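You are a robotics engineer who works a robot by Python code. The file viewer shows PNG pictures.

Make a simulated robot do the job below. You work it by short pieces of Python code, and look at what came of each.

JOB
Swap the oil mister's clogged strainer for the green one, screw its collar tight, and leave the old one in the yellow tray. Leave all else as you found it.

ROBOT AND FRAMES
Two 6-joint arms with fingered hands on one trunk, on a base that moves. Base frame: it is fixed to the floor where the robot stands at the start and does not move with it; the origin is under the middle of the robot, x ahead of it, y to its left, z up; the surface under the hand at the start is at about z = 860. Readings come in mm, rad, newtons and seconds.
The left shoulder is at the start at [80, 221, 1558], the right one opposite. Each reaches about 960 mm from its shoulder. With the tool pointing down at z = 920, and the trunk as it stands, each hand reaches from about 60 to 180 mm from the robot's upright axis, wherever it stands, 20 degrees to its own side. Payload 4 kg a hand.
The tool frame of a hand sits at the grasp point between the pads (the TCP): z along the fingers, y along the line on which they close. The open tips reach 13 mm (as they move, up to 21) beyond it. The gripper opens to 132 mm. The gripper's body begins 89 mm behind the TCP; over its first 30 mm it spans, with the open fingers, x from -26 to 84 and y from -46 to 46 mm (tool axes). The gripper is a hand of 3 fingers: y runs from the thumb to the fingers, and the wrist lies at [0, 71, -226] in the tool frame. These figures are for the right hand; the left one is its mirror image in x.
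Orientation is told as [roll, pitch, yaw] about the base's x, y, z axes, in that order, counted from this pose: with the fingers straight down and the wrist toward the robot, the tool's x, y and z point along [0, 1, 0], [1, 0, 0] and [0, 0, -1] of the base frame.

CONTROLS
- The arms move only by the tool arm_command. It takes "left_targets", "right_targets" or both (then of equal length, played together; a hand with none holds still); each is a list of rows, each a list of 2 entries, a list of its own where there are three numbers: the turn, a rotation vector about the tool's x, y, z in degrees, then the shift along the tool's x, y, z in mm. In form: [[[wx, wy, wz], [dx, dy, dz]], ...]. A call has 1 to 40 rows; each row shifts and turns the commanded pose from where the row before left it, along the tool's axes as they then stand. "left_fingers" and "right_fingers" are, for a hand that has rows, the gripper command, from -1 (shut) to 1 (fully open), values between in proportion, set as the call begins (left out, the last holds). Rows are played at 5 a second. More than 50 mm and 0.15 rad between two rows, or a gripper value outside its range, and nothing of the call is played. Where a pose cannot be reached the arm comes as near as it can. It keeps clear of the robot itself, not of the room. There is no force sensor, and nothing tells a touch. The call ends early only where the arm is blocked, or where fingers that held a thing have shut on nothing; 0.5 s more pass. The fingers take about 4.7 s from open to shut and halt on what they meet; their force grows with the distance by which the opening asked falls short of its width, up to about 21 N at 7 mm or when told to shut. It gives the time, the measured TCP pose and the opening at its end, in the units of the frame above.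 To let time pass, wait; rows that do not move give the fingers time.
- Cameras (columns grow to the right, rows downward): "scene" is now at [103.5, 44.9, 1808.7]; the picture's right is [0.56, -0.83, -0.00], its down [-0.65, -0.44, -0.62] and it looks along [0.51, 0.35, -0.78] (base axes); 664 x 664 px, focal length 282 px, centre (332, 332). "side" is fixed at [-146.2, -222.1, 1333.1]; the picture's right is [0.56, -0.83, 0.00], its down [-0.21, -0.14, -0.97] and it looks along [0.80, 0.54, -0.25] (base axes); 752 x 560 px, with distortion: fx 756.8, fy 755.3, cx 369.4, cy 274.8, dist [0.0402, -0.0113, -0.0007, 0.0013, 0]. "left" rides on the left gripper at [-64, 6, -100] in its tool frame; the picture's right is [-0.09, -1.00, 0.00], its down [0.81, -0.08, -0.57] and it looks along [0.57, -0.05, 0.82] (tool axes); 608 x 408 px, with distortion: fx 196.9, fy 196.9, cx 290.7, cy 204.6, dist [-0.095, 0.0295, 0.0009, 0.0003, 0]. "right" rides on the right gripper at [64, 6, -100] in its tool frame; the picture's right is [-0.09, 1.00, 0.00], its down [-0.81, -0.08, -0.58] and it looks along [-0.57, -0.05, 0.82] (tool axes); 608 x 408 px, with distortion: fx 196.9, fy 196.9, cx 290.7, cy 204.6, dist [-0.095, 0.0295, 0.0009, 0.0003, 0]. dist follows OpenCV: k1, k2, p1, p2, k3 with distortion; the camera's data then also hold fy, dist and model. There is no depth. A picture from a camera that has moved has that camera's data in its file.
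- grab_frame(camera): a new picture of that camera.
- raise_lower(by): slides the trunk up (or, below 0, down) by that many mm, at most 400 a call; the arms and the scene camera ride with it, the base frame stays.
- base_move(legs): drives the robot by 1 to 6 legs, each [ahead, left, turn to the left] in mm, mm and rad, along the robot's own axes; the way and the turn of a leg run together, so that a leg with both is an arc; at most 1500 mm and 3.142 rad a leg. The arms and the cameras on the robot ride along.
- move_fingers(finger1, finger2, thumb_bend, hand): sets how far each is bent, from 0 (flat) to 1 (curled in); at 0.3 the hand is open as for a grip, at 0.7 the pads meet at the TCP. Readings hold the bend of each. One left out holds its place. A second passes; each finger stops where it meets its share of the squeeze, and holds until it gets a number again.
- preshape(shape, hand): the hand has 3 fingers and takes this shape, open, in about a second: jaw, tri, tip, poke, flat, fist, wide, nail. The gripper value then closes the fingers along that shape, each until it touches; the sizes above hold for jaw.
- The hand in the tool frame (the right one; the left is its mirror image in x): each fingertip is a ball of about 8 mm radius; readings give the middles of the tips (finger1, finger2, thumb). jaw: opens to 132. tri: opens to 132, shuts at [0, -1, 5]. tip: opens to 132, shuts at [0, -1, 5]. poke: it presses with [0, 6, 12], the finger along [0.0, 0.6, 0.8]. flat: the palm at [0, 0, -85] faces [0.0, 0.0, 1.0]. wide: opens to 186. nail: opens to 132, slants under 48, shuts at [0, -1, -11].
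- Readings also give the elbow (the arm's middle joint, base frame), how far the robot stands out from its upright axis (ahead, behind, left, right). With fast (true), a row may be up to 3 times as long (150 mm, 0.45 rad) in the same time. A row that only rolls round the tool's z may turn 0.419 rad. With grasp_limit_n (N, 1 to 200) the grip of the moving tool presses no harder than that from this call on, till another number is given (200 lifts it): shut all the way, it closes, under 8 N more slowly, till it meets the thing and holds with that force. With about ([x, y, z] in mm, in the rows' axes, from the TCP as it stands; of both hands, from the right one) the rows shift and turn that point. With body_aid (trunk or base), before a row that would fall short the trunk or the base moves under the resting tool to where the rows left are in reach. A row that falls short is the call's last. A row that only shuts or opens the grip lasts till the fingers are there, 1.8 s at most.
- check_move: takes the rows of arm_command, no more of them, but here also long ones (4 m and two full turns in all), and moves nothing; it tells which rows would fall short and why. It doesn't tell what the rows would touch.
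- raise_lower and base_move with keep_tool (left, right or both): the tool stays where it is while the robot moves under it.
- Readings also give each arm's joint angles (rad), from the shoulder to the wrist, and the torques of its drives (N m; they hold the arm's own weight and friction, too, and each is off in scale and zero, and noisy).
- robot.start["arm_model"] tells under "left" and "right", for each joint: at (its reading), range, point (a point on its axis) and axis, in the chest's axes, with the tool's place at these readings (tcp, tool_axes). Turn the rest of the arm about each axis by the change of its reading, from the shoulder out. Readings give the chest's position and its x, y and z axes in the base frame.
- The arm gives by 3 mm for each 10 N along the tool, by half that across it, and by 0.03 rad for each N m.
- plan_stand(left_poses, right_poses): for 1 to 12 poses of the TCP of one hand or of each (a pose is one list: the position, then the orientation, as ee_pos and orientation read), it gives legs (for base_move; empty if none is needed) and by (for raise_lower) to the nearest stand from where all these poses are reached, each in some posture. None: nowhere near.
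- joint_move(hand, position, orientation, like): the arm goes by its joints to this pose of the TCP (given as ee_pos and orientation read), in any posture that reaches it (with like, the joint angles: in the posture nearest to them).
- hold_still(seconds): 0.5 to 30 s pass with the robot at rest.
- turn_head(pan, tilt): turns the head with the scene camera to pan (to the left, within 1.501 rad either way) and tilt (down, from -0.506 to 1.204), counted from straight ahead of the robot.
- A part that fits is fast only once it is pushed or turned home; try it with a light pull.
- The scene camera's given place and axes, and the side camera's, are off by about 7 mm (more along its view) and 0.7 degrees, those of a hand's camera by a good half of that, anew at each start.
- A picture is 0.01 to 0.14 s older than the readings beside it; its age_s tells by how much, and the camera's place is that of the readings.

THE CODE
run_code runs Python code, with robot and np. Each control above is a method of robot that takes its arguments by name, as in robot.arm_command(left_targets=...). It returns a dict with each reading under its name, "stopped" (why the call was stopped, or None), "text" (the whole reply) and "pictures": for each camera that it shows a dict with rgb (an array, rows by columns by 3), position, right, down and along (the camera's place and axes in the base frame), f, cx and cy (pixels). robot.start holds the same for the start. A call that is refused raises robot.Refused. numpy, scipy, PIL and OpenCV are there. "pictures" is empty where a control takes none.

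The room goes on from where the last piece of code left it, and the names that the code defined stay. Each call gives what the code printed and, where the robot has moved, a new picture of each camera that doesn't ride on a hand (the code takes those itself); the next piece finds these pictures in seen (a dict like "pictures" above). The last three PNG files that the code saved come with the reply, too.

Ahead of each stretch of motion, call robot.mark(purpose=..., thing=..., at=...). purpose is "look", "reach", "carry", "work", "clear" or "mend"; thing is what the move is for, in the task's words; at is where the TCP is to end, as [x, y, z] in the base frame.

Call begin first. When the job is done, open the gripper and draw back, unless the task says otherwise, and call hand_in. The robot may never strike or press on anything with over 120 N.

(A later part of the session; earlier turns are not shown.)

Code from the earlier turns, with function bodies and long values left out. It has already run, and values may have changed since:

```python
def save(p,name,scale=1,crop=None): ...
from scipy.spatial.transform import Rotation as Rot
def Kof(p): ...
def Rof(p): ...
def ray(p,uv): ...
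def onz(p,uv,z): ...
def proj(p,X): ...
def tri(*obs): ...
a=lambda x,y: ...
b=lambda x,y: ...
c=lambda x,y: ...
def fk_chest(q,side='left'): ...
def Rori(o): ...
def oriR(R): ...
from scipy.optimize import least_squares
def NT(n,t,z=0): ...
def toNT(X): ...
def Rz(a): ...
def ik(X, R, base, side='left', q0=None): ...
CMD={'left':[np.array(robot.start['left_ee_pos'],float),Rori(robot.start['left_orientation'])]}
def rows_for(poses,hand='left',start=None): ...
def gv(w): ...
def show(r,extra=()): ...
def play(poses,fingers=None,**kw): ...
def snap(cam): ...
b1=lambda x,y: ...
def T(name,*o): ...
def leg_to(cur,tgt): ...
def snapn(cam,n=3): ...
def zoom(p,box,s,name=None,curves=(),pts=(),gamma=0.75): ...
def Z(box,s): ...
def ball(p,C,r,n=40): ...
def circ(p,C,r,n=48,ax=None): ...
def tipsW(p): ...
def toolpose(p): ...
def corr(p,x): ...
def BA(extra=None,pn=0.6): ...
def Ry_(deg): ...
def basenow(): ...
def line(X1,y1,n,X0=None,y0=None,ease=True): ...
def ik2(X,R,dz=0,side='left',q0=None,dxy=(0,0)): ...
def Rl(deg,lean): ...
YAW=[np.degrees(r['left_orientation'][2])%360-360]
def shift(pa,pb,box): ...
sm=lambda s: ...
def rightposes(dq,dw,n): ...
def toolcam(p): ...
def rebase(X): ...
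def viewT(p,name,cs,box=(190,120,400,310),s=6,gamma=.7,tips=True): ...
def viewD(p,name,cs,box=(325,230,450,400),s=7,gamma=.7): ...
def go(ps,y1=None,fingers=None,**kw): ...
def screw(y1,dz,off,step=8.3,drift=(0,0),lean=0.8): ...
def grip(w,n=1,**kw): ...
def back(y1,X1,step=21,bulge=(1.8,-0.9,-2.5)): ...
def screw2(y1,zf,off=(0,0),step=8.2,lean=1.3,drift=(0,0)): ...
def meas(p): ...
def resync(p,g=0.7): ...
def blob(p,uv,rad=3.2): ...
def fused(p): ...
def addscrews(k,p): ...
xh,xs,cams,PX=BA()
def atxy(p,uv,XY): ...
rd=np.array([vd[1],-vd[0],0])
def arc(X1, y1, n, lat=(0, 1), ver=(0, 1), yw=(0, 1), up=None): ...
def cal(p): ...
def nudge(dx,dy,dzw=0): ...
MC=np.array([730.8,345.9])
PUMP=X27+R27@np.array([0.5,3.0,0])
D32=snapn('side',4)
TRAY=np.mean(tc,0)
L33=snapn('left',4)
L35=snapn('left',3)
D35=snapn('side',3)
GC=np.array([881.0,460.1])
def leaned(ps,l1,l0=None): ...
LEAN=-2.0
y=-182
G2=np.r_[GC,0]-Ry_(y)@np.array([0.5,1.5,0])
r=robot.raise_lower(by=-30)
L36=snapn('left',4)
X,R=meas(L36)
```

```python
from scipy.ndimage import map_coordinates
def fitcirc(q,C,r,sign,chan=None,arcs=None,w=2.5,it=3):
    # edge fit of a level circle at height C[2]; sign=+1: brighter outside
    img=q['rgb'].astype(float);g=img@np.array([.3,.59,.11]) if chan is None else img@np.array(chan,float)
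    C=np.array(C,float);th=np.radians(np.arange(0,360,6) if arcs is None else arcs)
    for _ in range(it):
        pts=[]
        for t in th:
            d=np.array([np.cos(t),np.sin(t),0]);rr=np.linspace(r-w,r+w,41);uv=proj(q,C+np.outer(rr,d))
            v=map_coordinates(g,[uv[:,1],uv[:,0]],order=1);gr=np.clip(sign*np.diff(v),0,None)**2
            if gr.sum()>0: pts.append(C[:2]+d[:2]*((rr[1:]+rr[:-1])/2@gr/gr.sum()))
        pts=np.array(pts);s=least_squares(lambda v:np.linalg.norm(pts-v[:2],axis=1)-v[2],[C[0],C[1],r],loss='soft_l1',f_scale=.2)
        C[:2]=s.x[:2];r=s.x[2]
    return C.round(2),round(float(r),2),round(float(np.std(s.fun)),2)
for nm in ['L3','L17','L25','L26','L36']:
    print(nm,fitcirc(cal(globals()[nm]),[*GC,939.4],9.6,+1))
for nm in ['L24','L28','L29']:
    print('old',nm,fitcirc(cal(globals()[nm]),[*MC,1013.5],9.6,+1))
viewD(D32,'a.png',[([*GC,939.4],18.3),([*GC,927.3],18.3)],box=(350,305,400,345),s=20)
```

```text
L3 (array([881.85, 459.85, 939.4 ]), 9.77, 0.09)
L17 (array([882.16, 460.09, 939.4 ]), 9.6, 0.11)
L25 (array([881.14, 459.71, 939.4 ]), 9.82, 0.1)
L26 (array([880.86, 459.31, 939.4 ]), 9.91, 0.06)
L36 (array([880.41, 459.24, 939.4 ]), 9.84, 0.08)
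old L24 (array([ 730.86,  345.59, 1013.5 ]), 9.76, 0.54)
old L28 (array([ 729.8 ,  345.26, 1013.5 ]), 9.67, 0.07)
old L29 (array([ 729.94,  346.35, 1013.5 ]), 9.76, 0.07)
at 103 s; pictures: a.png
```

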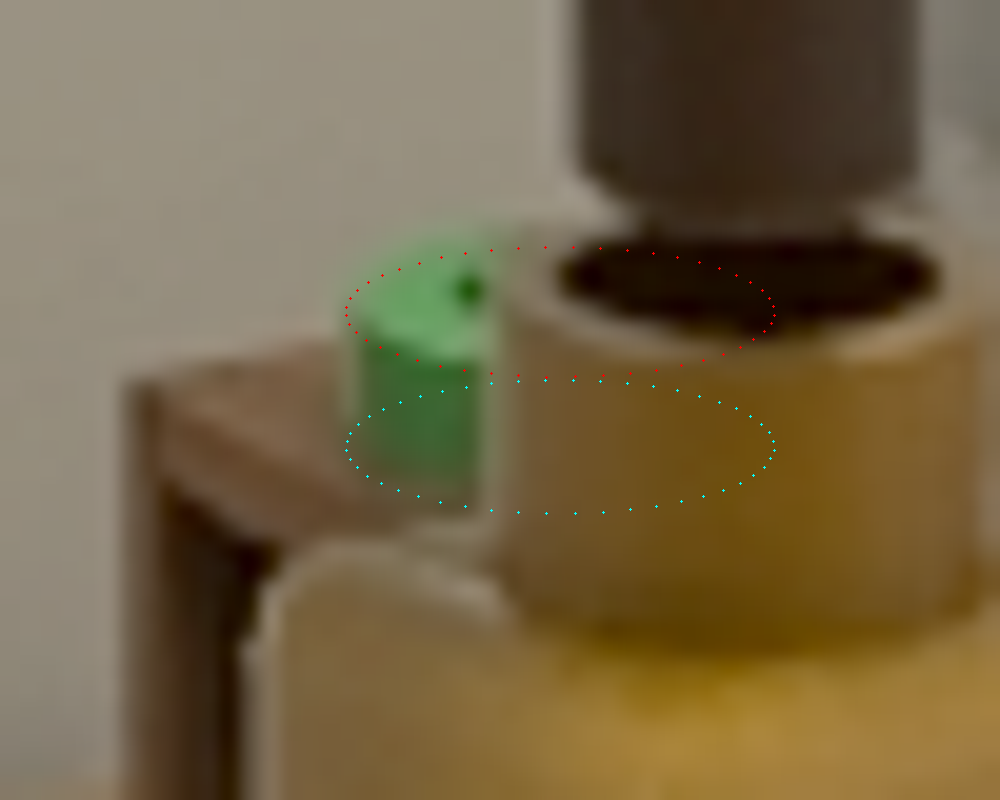

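```python
GC=np.array([880.6,459.8])
def resyncL(p,lean,g=0.5):
    X,R=meas(p);o=oriR(R);YAW[0]=YAW[0]+((np.degrees(o[2])-YAW[0]+180)%360-180)
    Rn=Rl(YAW[0],lean);e=Rot.from_matrix(R@Rn.T).as_rotvec();CMD['left']=[X,Rot.from_rotvec(e*g).as_matrix()@Rn]
resyncL(L36,LEAN);y=-181
G2=np.r_[GC,941.7]-Ry_(y)@np.array([0.5,1.6,0])
r=go(leaned(line(G2,y,5),LEAN),y,fingers=gv(46))
L37=snapn('left',3);D37=snapn('side',3);X,R=meas(L37);print(X,oriR(R))
print(fitcirc(toolcam(L37),[0.5,1.6,X[2]-940.7],9.7,1))
viewT(L37,'a.png',[([0.5,1.6,1],18.3),([0.5,1.6,1],9.7)],box=(210,120,380,290),s=7)
viewD(D37,'b.png',[([*GC,940.7],18.3),([*GC,928.6],18.3)],box=(340,280,420,350),s=14)
```

```text
t 105.3 stopped None
  left_ee_pos [880.7, 461.0, 941.8]
  left_orientation [0.004, -0.036, 3.117]
  left_width 45.5
  left_bend [0.56, 0.56, 0.56]
  left_fingertips [[-11.4, 30.5, 5.0], [12.1, 31.2, 5.5], [-0.2, -31.6, 4.6]]
  left_joint angles [0.545, 0.66, 0.0, 0.695, -0.185, -0.705, -2.84]
  left_joint torques [2.09, 21.21, -1.61, 8.02, -0.19, 0.26, -0.12]
  chest position [37.5, 488.7, 1557.5]
  cmd [882.2 460.3 941.7] [ 0.    -0.035  3.124]
[880.818 461.199 941.678] [ 0.004 -0.036  3.116]
(array([1.26, 0.68, 0.98]), 9.73, 0.13)
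at 105 s; pictures: scene, side, a.png, b.png
```

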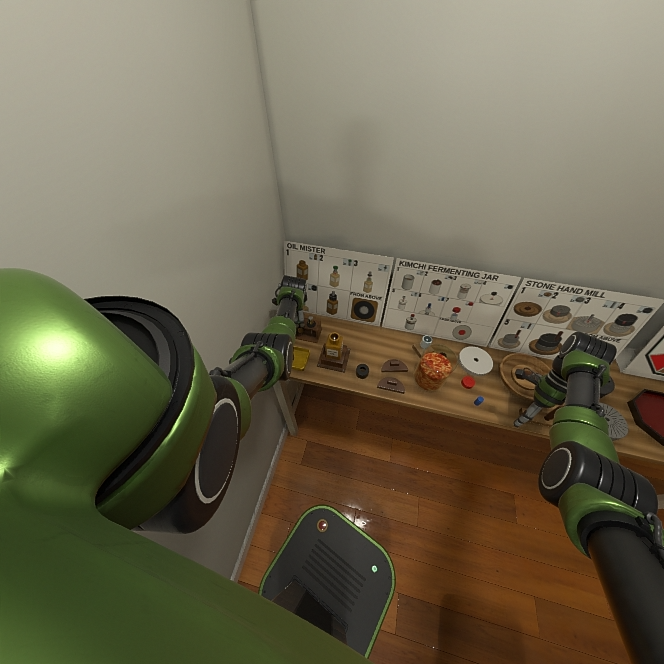

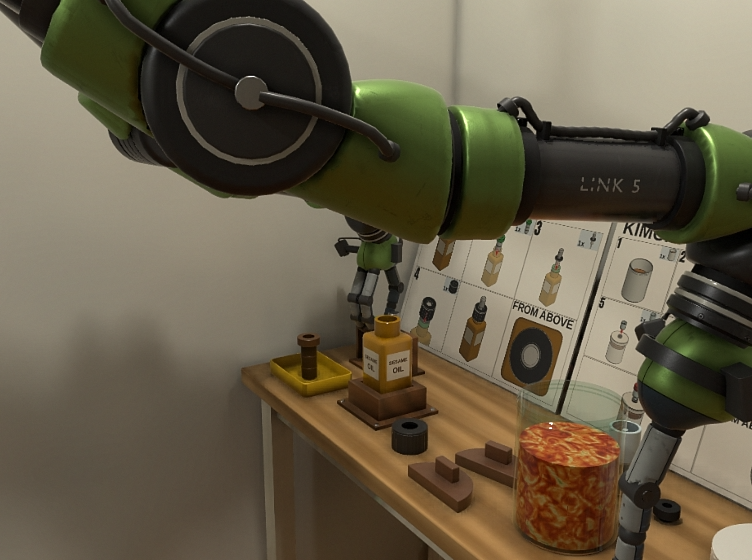

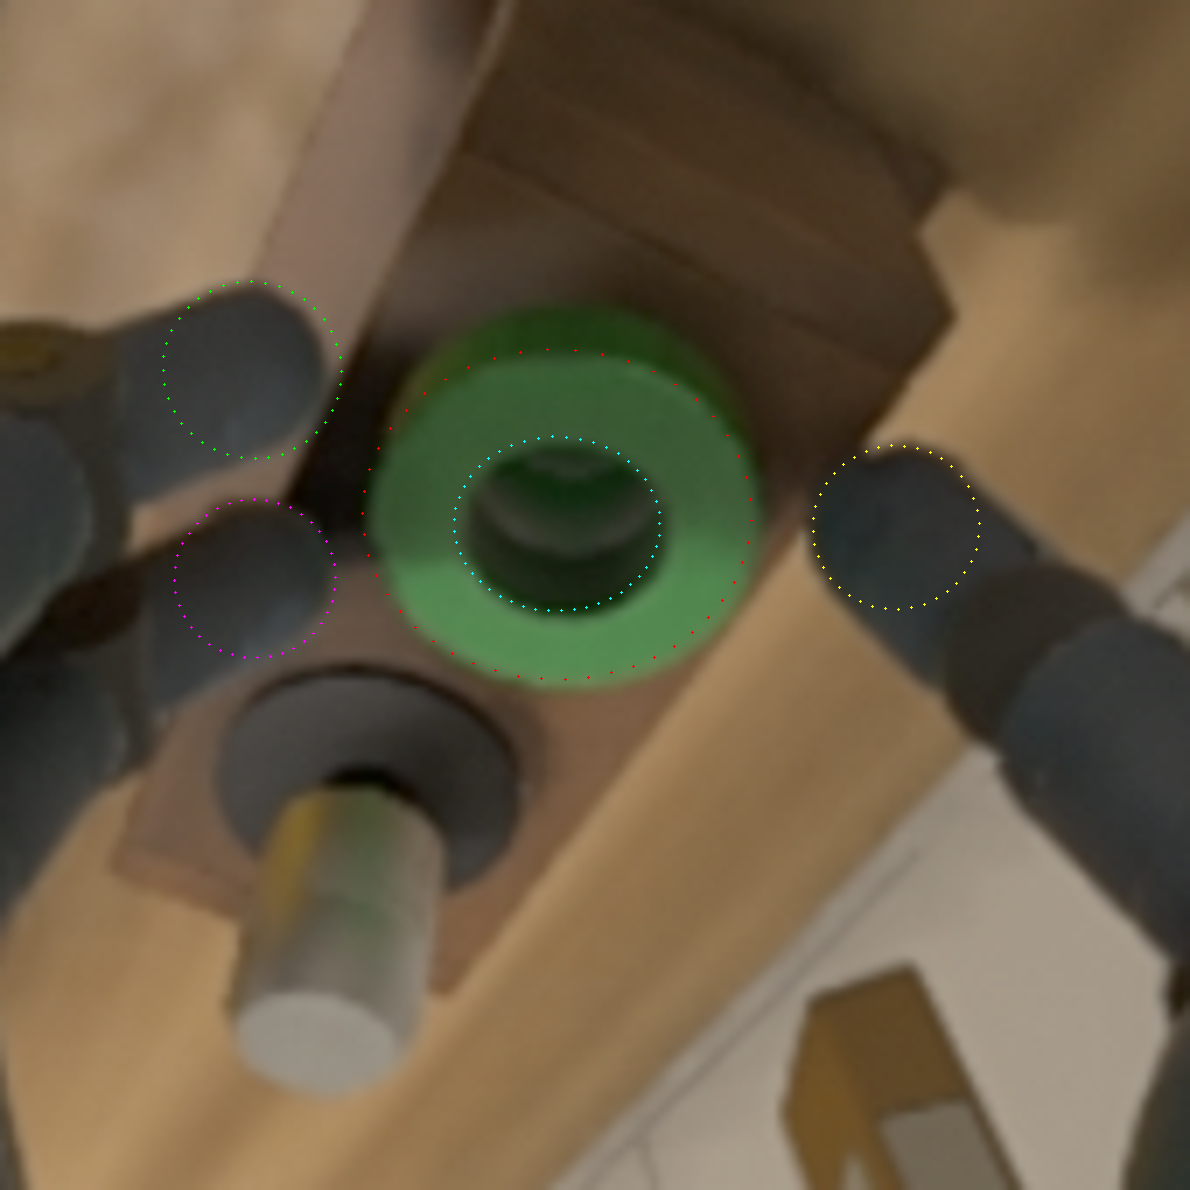

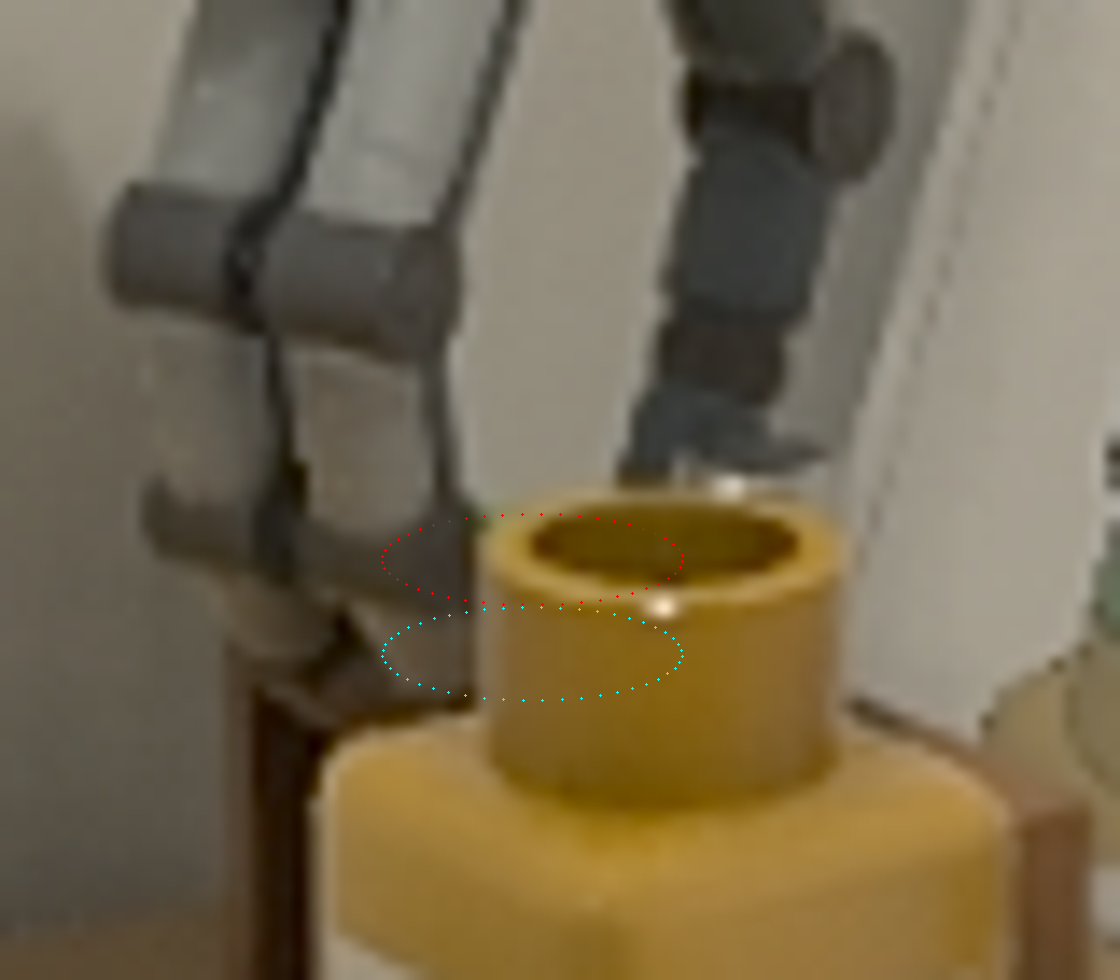

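```python
resyncL(L37,LEAN,0)
robot.mark(purpose='carry',thing="green strainer",at=[*MC,1014])
r=play([(nudge(0.4,-1.2,-0.3),CMD['left'][1])]*7,-1,grasp_limit_n=14)
L38=snapn('left',3);X,R=meas(L38);print(X,oriR(R))
print(fitcirc(toolcam(L38),[0.9,2,0.7],9.7,1))
viewT(L38,'a.png',[([0.9,2,0.7],18.3),([0.9,2,0.7],9.7)],box=(210,120,380,290),s=7)
```

```text
t 106.9 stopped None
  left_ee_pos [882.8, 460.9, 942.7]
  left_orientation [0.004, -0.034, 3.116]
  left_width 30.1
  left_bend [0.62, 0.62, 0.6]
  left_fingertips [[-12.1, 21.0, 4.8], [12.3, 21.9, 4.9], [-0.2, -25.2, 3.5]]
  left_joint angles [0.545, 0.665, 0.0, 0.682, -0.185, -0.696, -2.841]
  left_joint torques [1.43, 18.62, -0.85, 5.74, -0.11, -0.23, -0.07]
  chest position [37.4, 488.8, 1557.5]
  cmd [882.  460.8 941.4] [ 0.    -0.035  3.116]
[882.926 460.991 942.934] [ 0.004 -0.033  3.115]
(array([0.63, 0.37, 0.7 ]), 9.64, 0.13)
at 107 s; pictures: scene, side, a.png
```

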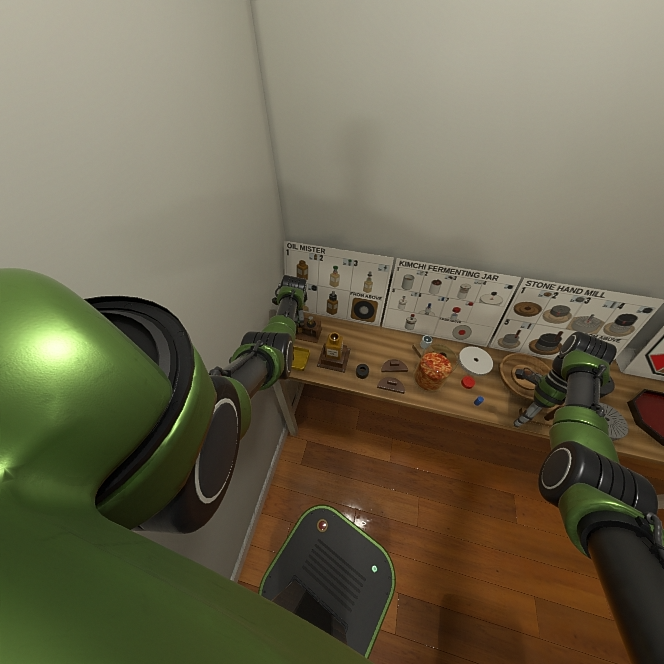

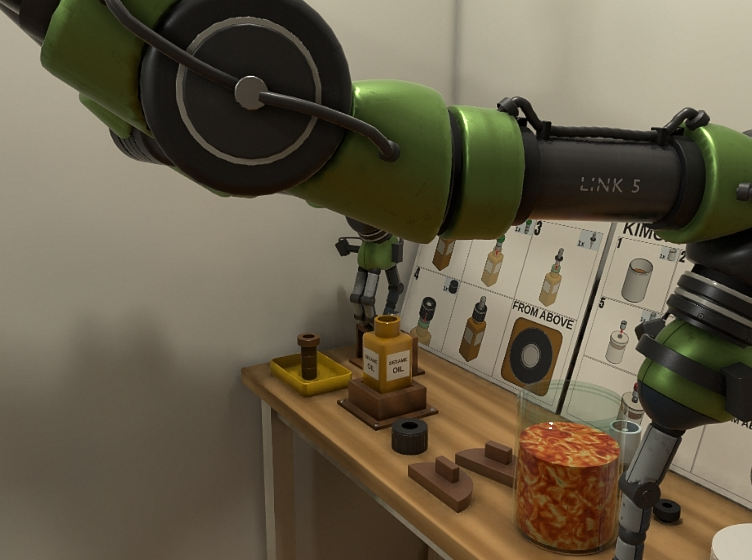

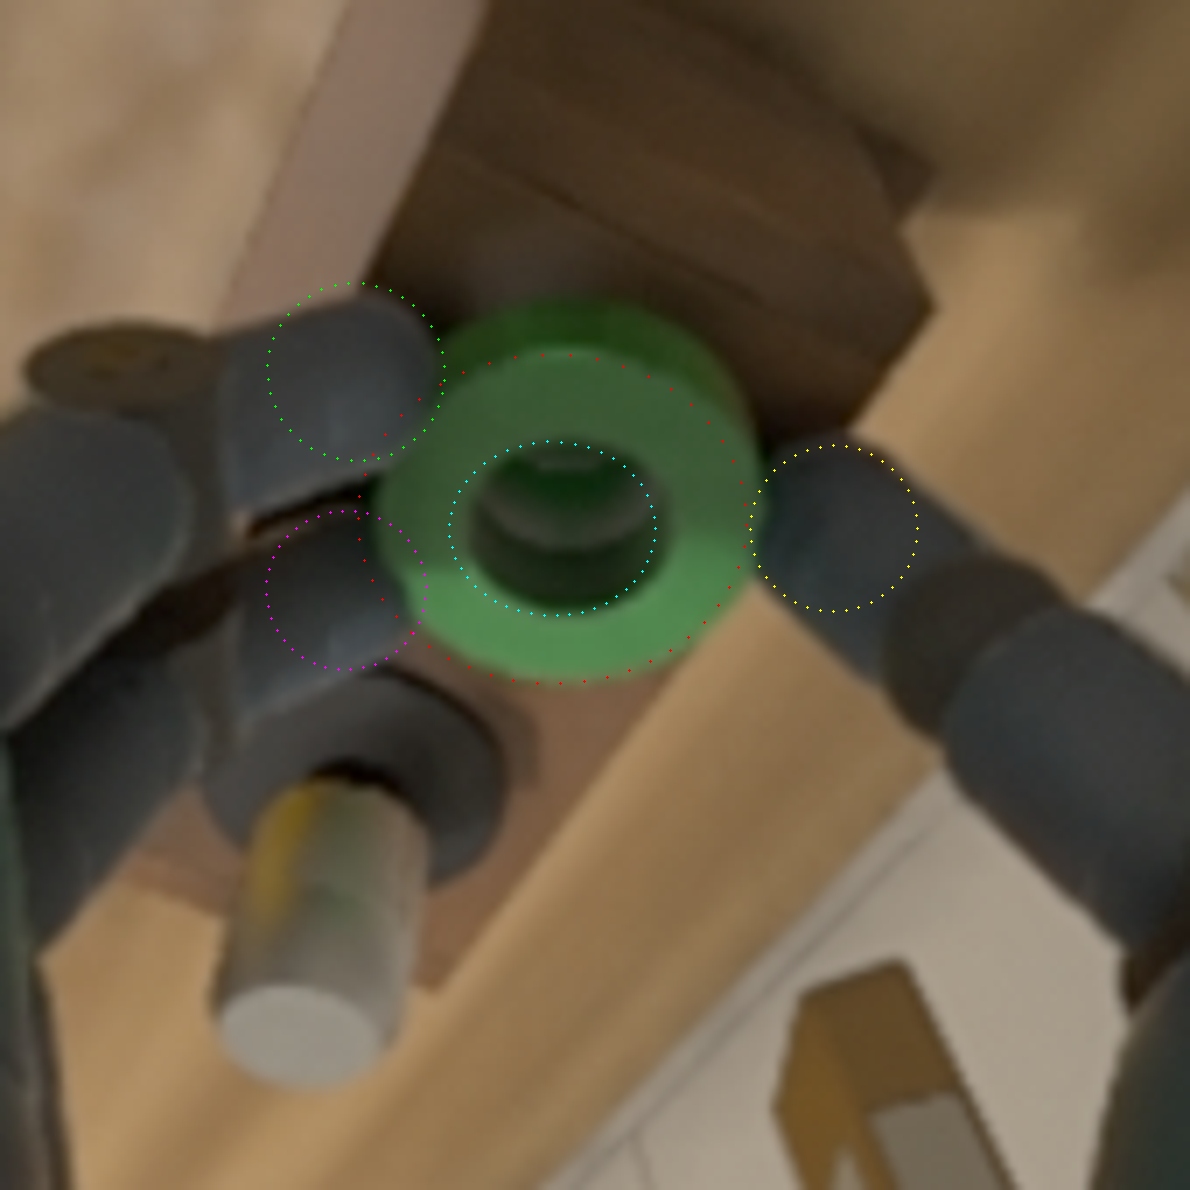

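```python
X0=CMD['left'][0];R_=CMD['left'][1];n=10
ps=[(X0+np.array([-1.0,-0.3,0])*min(1,k/3)+[0,0,76*sm(k/n)],R_) for k in range(1,n+1)]
r=go(ps)
L39=snapn('left',4);D39=snapn('side',4);X,R=meas(L39);print(X,oriR(R))
print(fitcirc(toolcam(L39),[0.9,1,1.5],9.7,1))
viewT(L39,'a.png',[([0.9,0.4,1.5],18.3),([0.9,-2,71],12.3)],box=(230,95,355,235),s=8)
viewD(D39,'b.png',[],box=(340,255,420,350),s=12)
```

```text
t 109.4 stopped None
  left_ee_pos [880.3, 460.2, 1017.4]
  left_orientation [0.005, -0.035, 3.116]
  left_width 29.7
  left_bend [0.62, 0.61, 0.61]
  left_fingertips [[-12.2, 21.8, 5.2], [11.3, 24.0, 5.2], [-0.4, -23.3, 4.8]]
  left_joint angles [0.543, 0.593, 0.0, 1.035, -0.145, -0.977, -2.897]
  left_joint torques [1.6, 21.87, -1.22, 8.53, -0.38, 0.39, -0.12]
  chest position [37.4, 488.8, 1557.5]
  cmd [ 881.   460.5 1017.4] [ 0.    -0.035  3.116]
[ 880.652  460.542 1017.833] [ 0.005 -0.036  3.116]
(array([1.17, 1.1 , 1.5 ]), 9.72, 0.13)
at 109 s; pictures: scene, side, a.png, b.png
```

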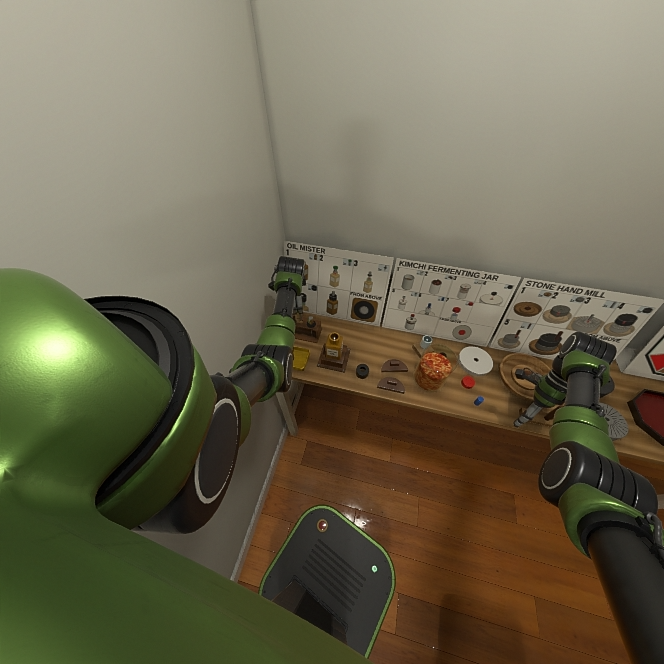

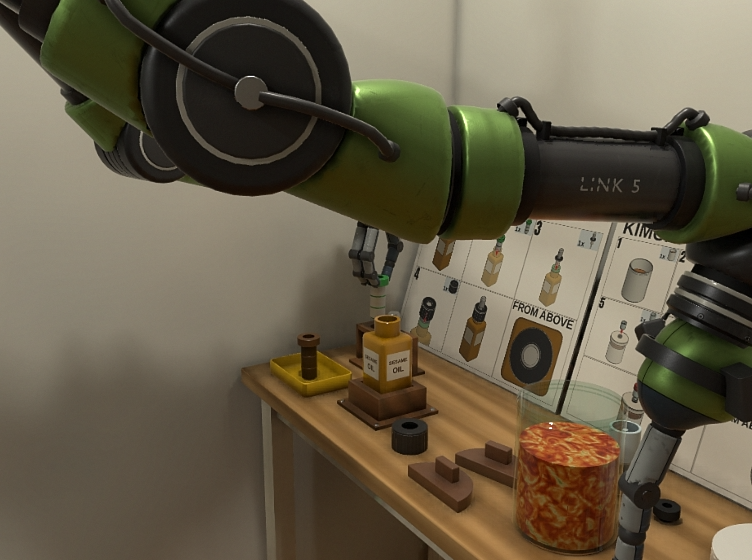

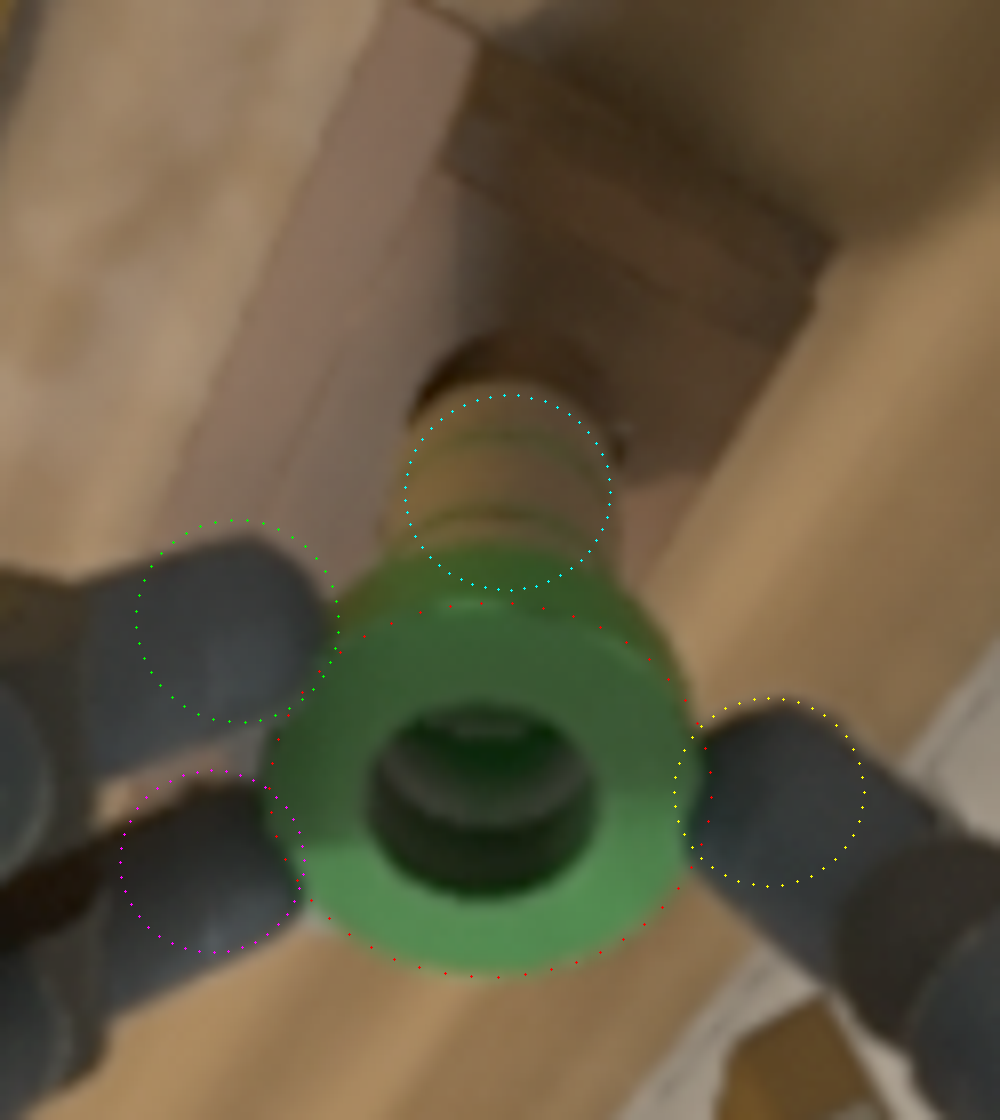

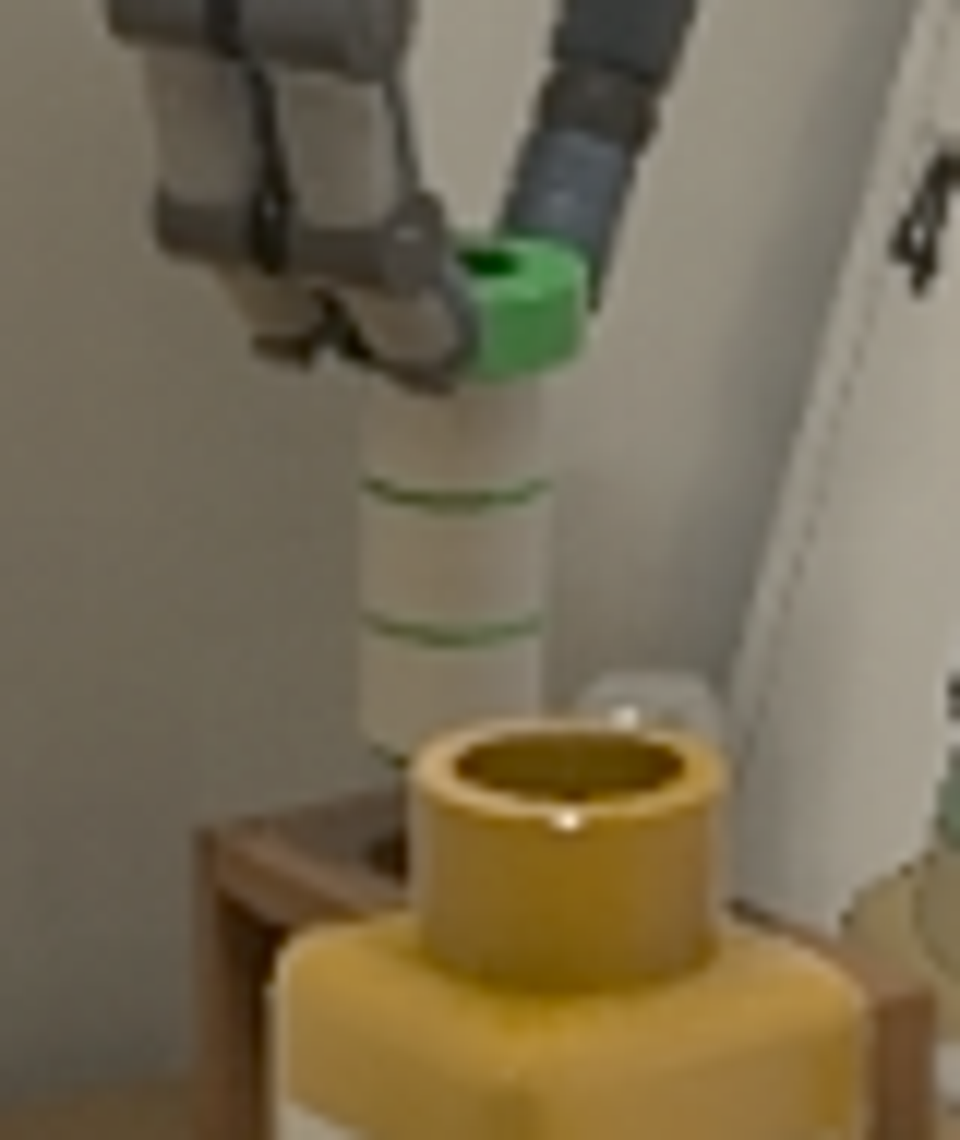

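```python
def Ralign(ax):
    ax=np.array(ax,float);ax/=np.linalg.norm(ax);v=np.cross(ax,[0,0,1.]);return Rot.from_rotvec(v).as_matrix()
def tilted(ps,A1,upto=1.0):
    A0=Rot.from_matrix(Ry_(YAW[0]).T@CMD['left'][1]).as_rotvec();A1=Rot.from_matrix(A1).as_rotvec();n=len(ps)
    return [(X,R@Rot.from_rotvec(A0+(A1-A0)*sm((i+1)/n/upto)).as_matrix()) for i,(X,R) in enumerate(ps)]
print('neck',T('neck',(cal(L36),c(226,627)),(corr(D39,xs),Z((340,255,420,350),12)(570,766))))
resyncL(L39,LEAN)
top=np.array([1.2,1.1,1.5]);foot=np.array([-1.0,-2.1,73.5]);A=Ralign(foot-top);y=-150
X1=np.array([731.4,345.9,1009.5])-Ry_(y)@A@foot
r=go(tilted(arc(X1,y,14,lat=(.2,1),ver=(0,.55),yw=(.1,1)),A),y)
L40=snapn('left',4);D40=snapn('side',5);X,R=meas(L40);print(X,oriR(R))
print(fitcirc(toolcam(L40),[0.9,1,1.5],9.7,1))
nk=R.T@(np.array([731.4,345.9,1001.7])-X)
viewT(L40,'a.png',[(top,18.3),([-1,-2,70.5],12.3),(nk,18.5),(nk,13.8)],box=(245,110,345,225),s=10,tips=False)
viewD(D40,'b.png',[([731.4,345.9,1001.7],13.8)],box=(355,245,420,345),s=12)
```

```text
neck [ 731.3  345.6 1001.3] [ 531.1  610.1 1001.3] [1.2, 1.2]
neck [ 731.3  345.6 1001.3]
t 113.4 stopped None
  left_ee_pos [734.6, 344.9, 1080.5]
  left_orientation [0.024, -0.045, -2.613]
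  left_width 30.2
  left_bend [0.62, 0.61, 0.6]
  left_fingertips [[-12.2, 21.8, 5.2], [11.7, 22.1, 5.2], [-0.4, -23.3, 4.8]]
  left_joint angles [0.202, 0.387, 0.0, 1.553, -0.56, -1.578, -2.147]
  left_joint torques [2.0, 18.44, -1.58, 7.83, -0.54, 0.37, -0.06]
  chest position [37.6, 489.0, 1555.4]
  cmd [ 731.8  347.6 1083. ] [ 0.031 -0.044 -2.619]
[ 733.691  344.564 1080.724] [ 0.026 -0.044 -2.614]
(array([1.35, 0.9 , 1.5 ]), 9.74, 0.12)
at 113 s; pictures: scene, side, a.png, b.png
```

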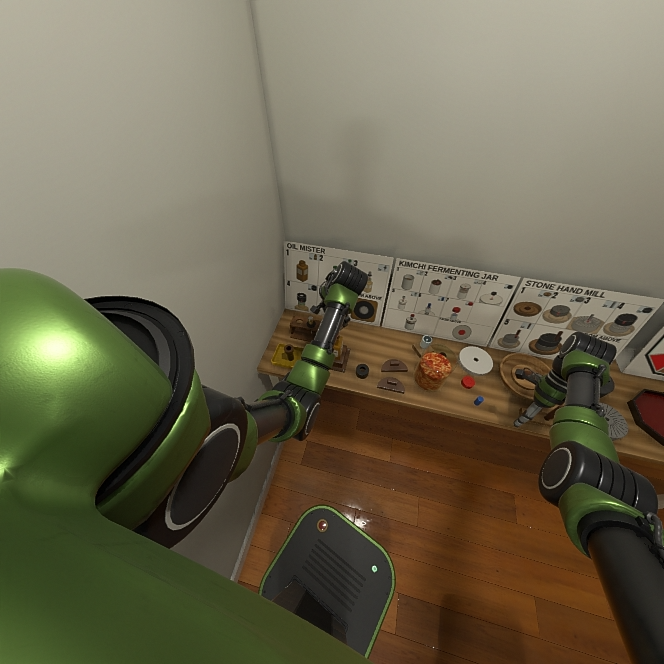

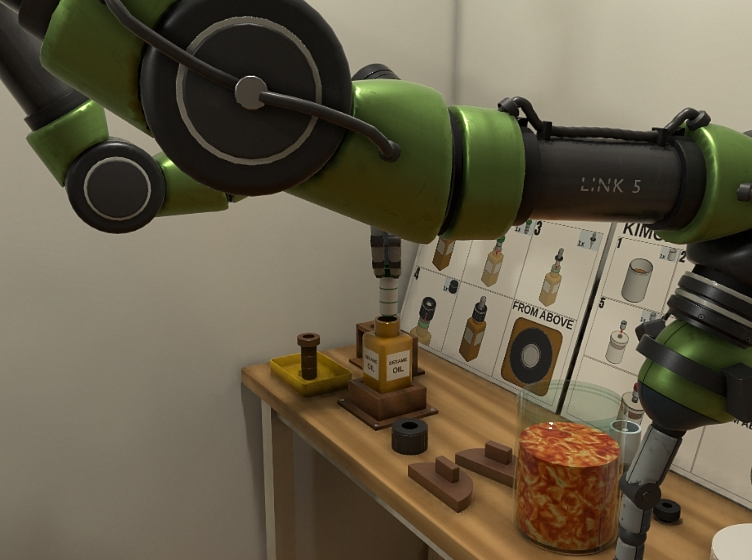

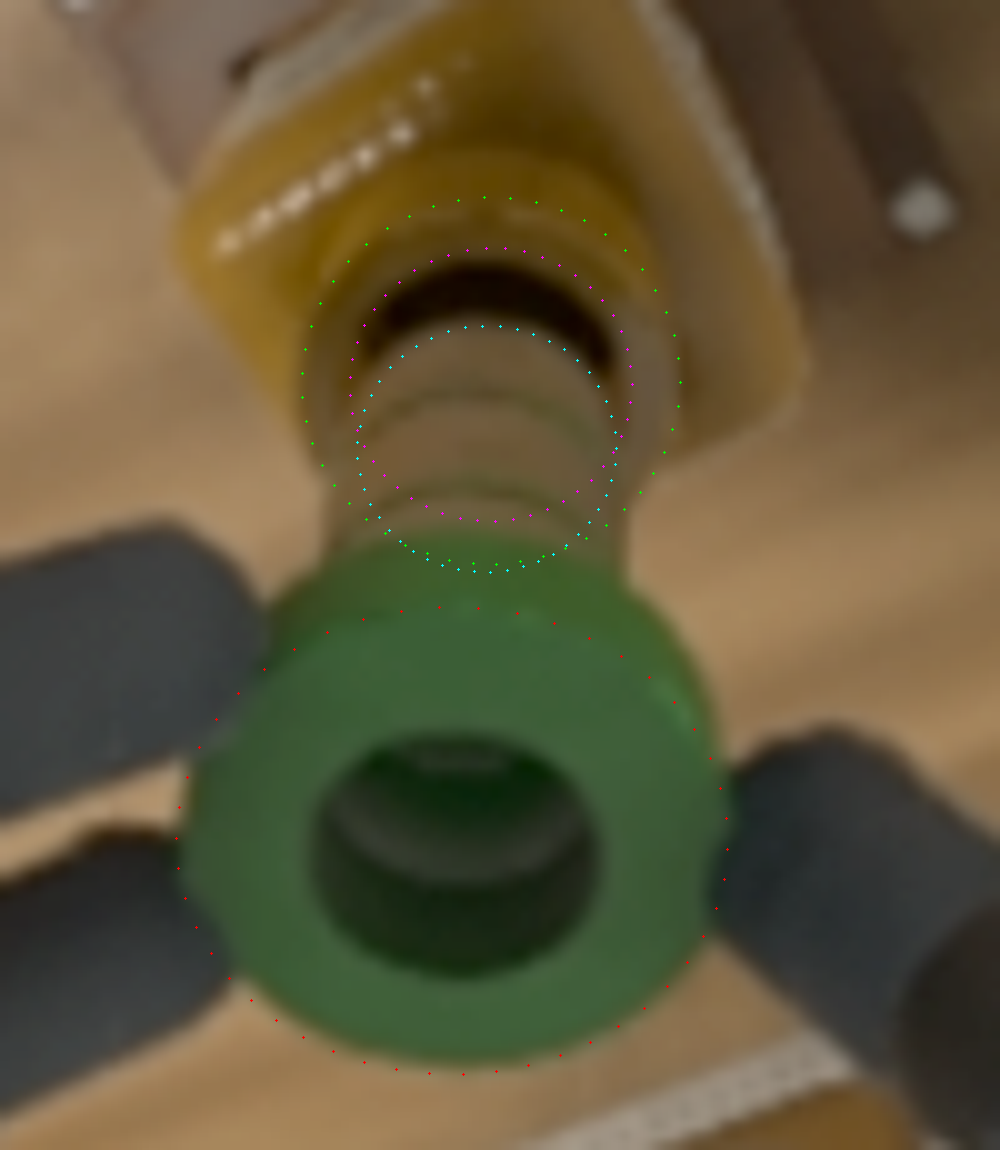

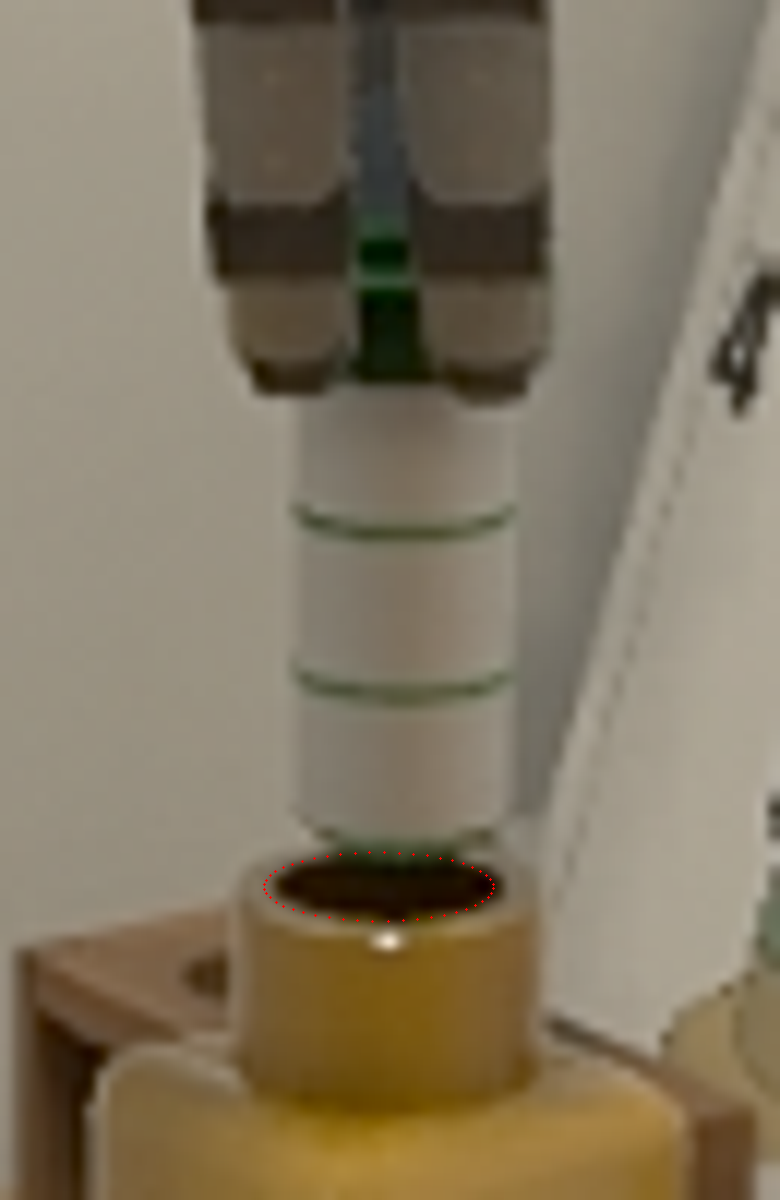

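```python
def rel(d,n,lat=.4,ease=True):
    X0,R_=CMD['left'];d=np.array(d,float)
    return [(X0+np.r_[d[:2]*min(1,k/n/lat),d[2]*(sm(k/n) if ease else k/n)],R_) for k in range(1,n+1)]
CMD['left'][0]=X.copy()
robot.mark(purpose='carry',thing="green strainer",at=[732,346,1015])
d=-1.65*rd+[0,0,-20]
r=go(rel(d,6,.3))
L41=snapn('left',3);D41=snapn('side',4);X,R=meas(L41);print(X,oriR(R))
print(fitcirc(toolcam(L41),[0.9,1,1.5],9.7,1),shift(D40,D41,(366,350,410,385)))
nk=R.T@(np.array([731.7,345.2,1001.7])-X)
viewT(L41,'a.png',[(top,18.3),([-1,-2,70.5],12.3),(nk,18.5),(nk,13.8)],box=(245,110,345,225),s=10,tips=False)
viewD(D41,'b.png',[],box=(355,245,420,345),s=12)
```

```text
t 115.0 stopped None
  left_ee_pos [730.1, 345.9, 1061.6]
  left_orientation [0.026, -0.045, -2.612]
  left_width 30.2
  left_bend [0.62, 0.61, 0.6]
  left_fingertips [[-12.2, 21.8, 5.2], [11.7, 22.1, 5.2], [-0.4, -23.3, 4.8]]
  left_joint angles [0.204, 0.368, 0.0, 1.522, -0.562, -1.534, -2.121]
  left_joint torques [1.74, 17.43, -1.65, 8.2, -0.61, 0.28, -0.01]
  chest position [37.6, 489.0, 1555.4]
  cmd [ 732.8  345.9 1060.7] [ 0.031 -0.044 -2.619]
[ 730.96   346.661 1061.343] [ 0.026 -0.044 -2.613]
(array([1.34, 0.9 , 1.5 ]), 9.76, 0.11) (array([-0.011,  0.013]), 0.9985427236045842)
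at 115 s; pictures: scene, side, a.png, b.png
```

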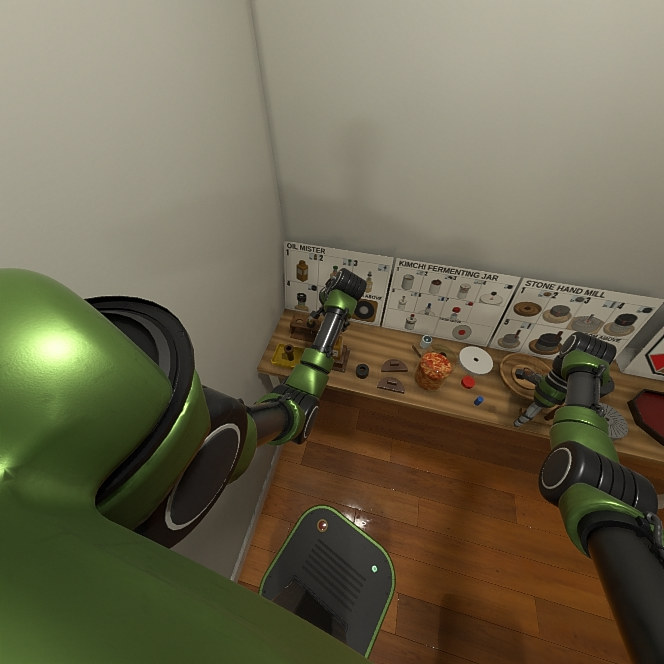

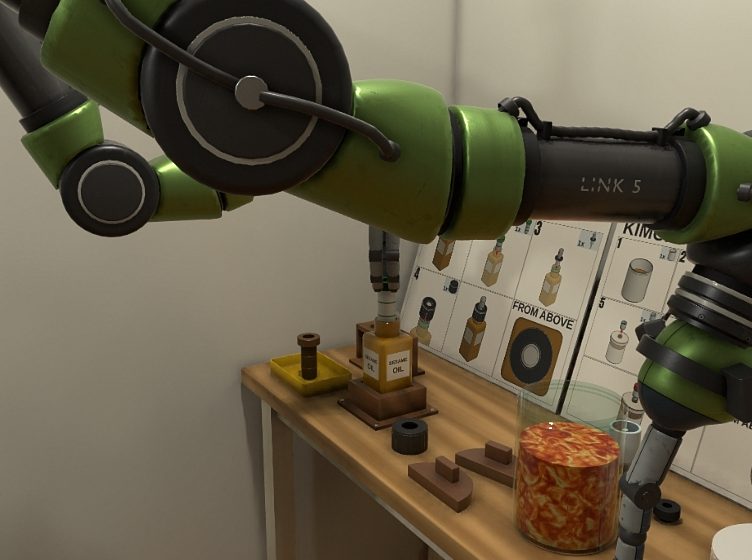

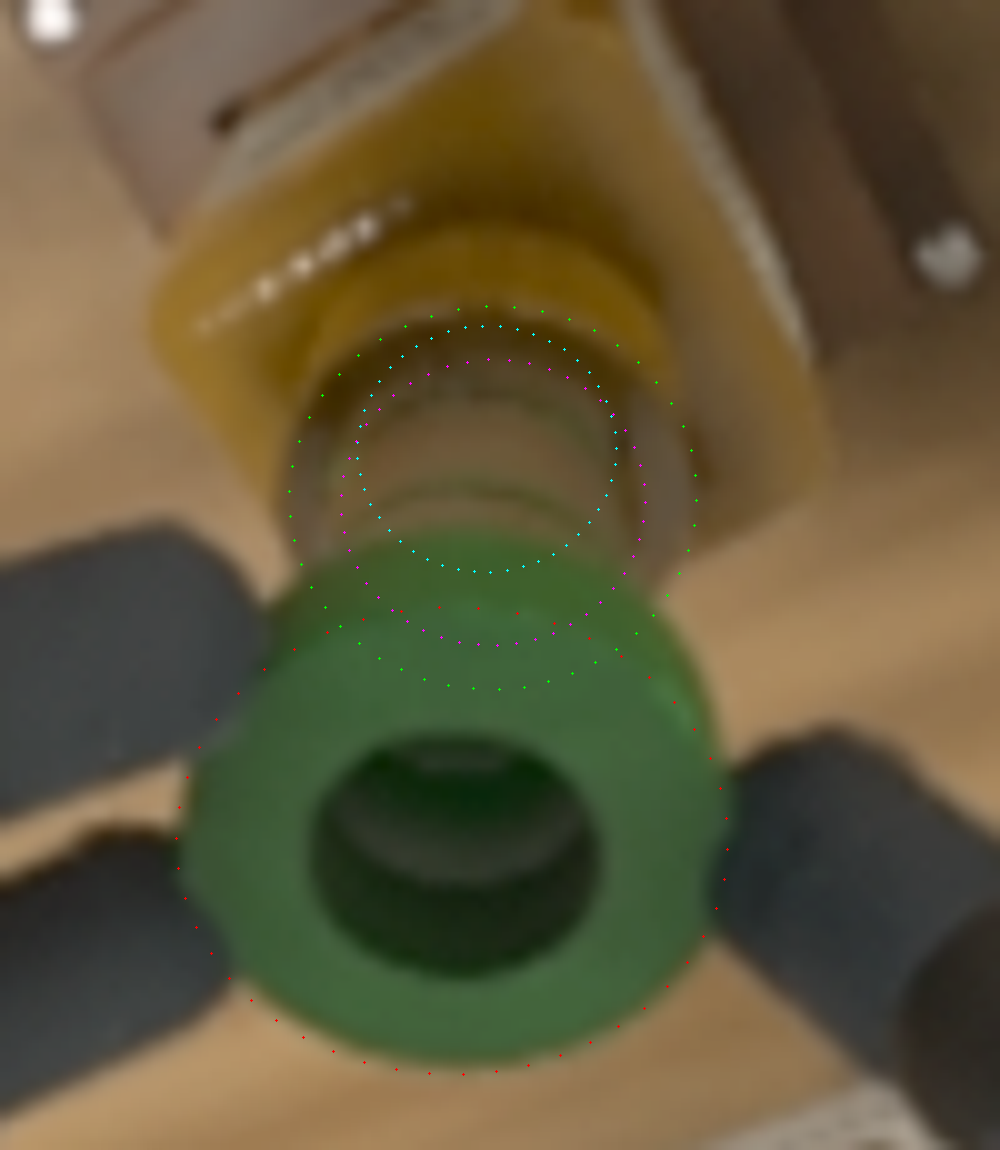

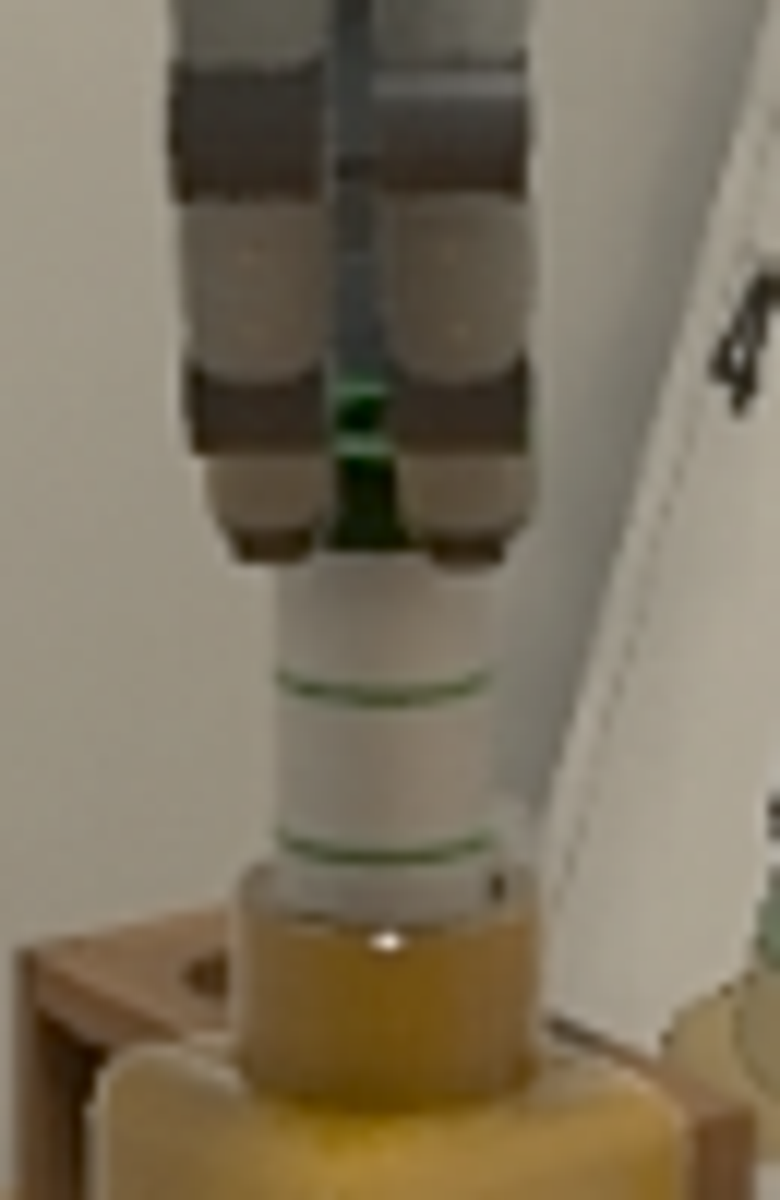

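```python
CMD['left'][0]=X.copy()
r=go(rel(0.7*rd+[0,0,1013.6-X[2]],8,.4))
L42=snapn('left',3);D42=snapn('side',4);X,R=meas(L42);print(X,oriR(R))
print(fitcirc(toolcam(L42),[0.9,1,1.5],9.7,1),shift(D40,D42,(366,350,410,385)))
viewT(L42,'a.png',[(top,18.3)],box=(245,110,345,225),s=9,tips=False)
viewD(D42,'b.png',[([731.7,345.2,1013.5],18.3)],box=(355,270,420,345),s=13)
```

```text
t 116.9 stopped None
  left_ee_pos [732.3, 346.7, 1014.6]
  left_orientation [0.026, -0.042, -2.613]
  left_width 30.2
  left_bend [0.62, 0.61, 0.6]
  left_fingertips [[-12.2, 21.8, 5.2], [11.7, 22.1, 5.2], [-0.4, -23.3, 4.8]]
  left_joint angles [0.204, 0.353, 0.0, 1.408, -0.567, -1.424, -2.051]
  left_joint torques [1.12, 15.74, -0.96, 7.51, -0.61, 0.27, 0.0]
  chest position [37.4, 489.1, 1555.4]
  cmd [ 731.3  346.1 1013.6] [ 0.031 -0.044 -2.619]
[ 732.232  346.027 1014.853] [ 0.026 -0.043 -2.614]
(array([1.41, 0.92, 1.5 ]), 9.73, 0.12) (array([-0.069,  0.142]), 0.9875979600547272)
at 117 s; pictures: scene, side, a.png, b.png
```

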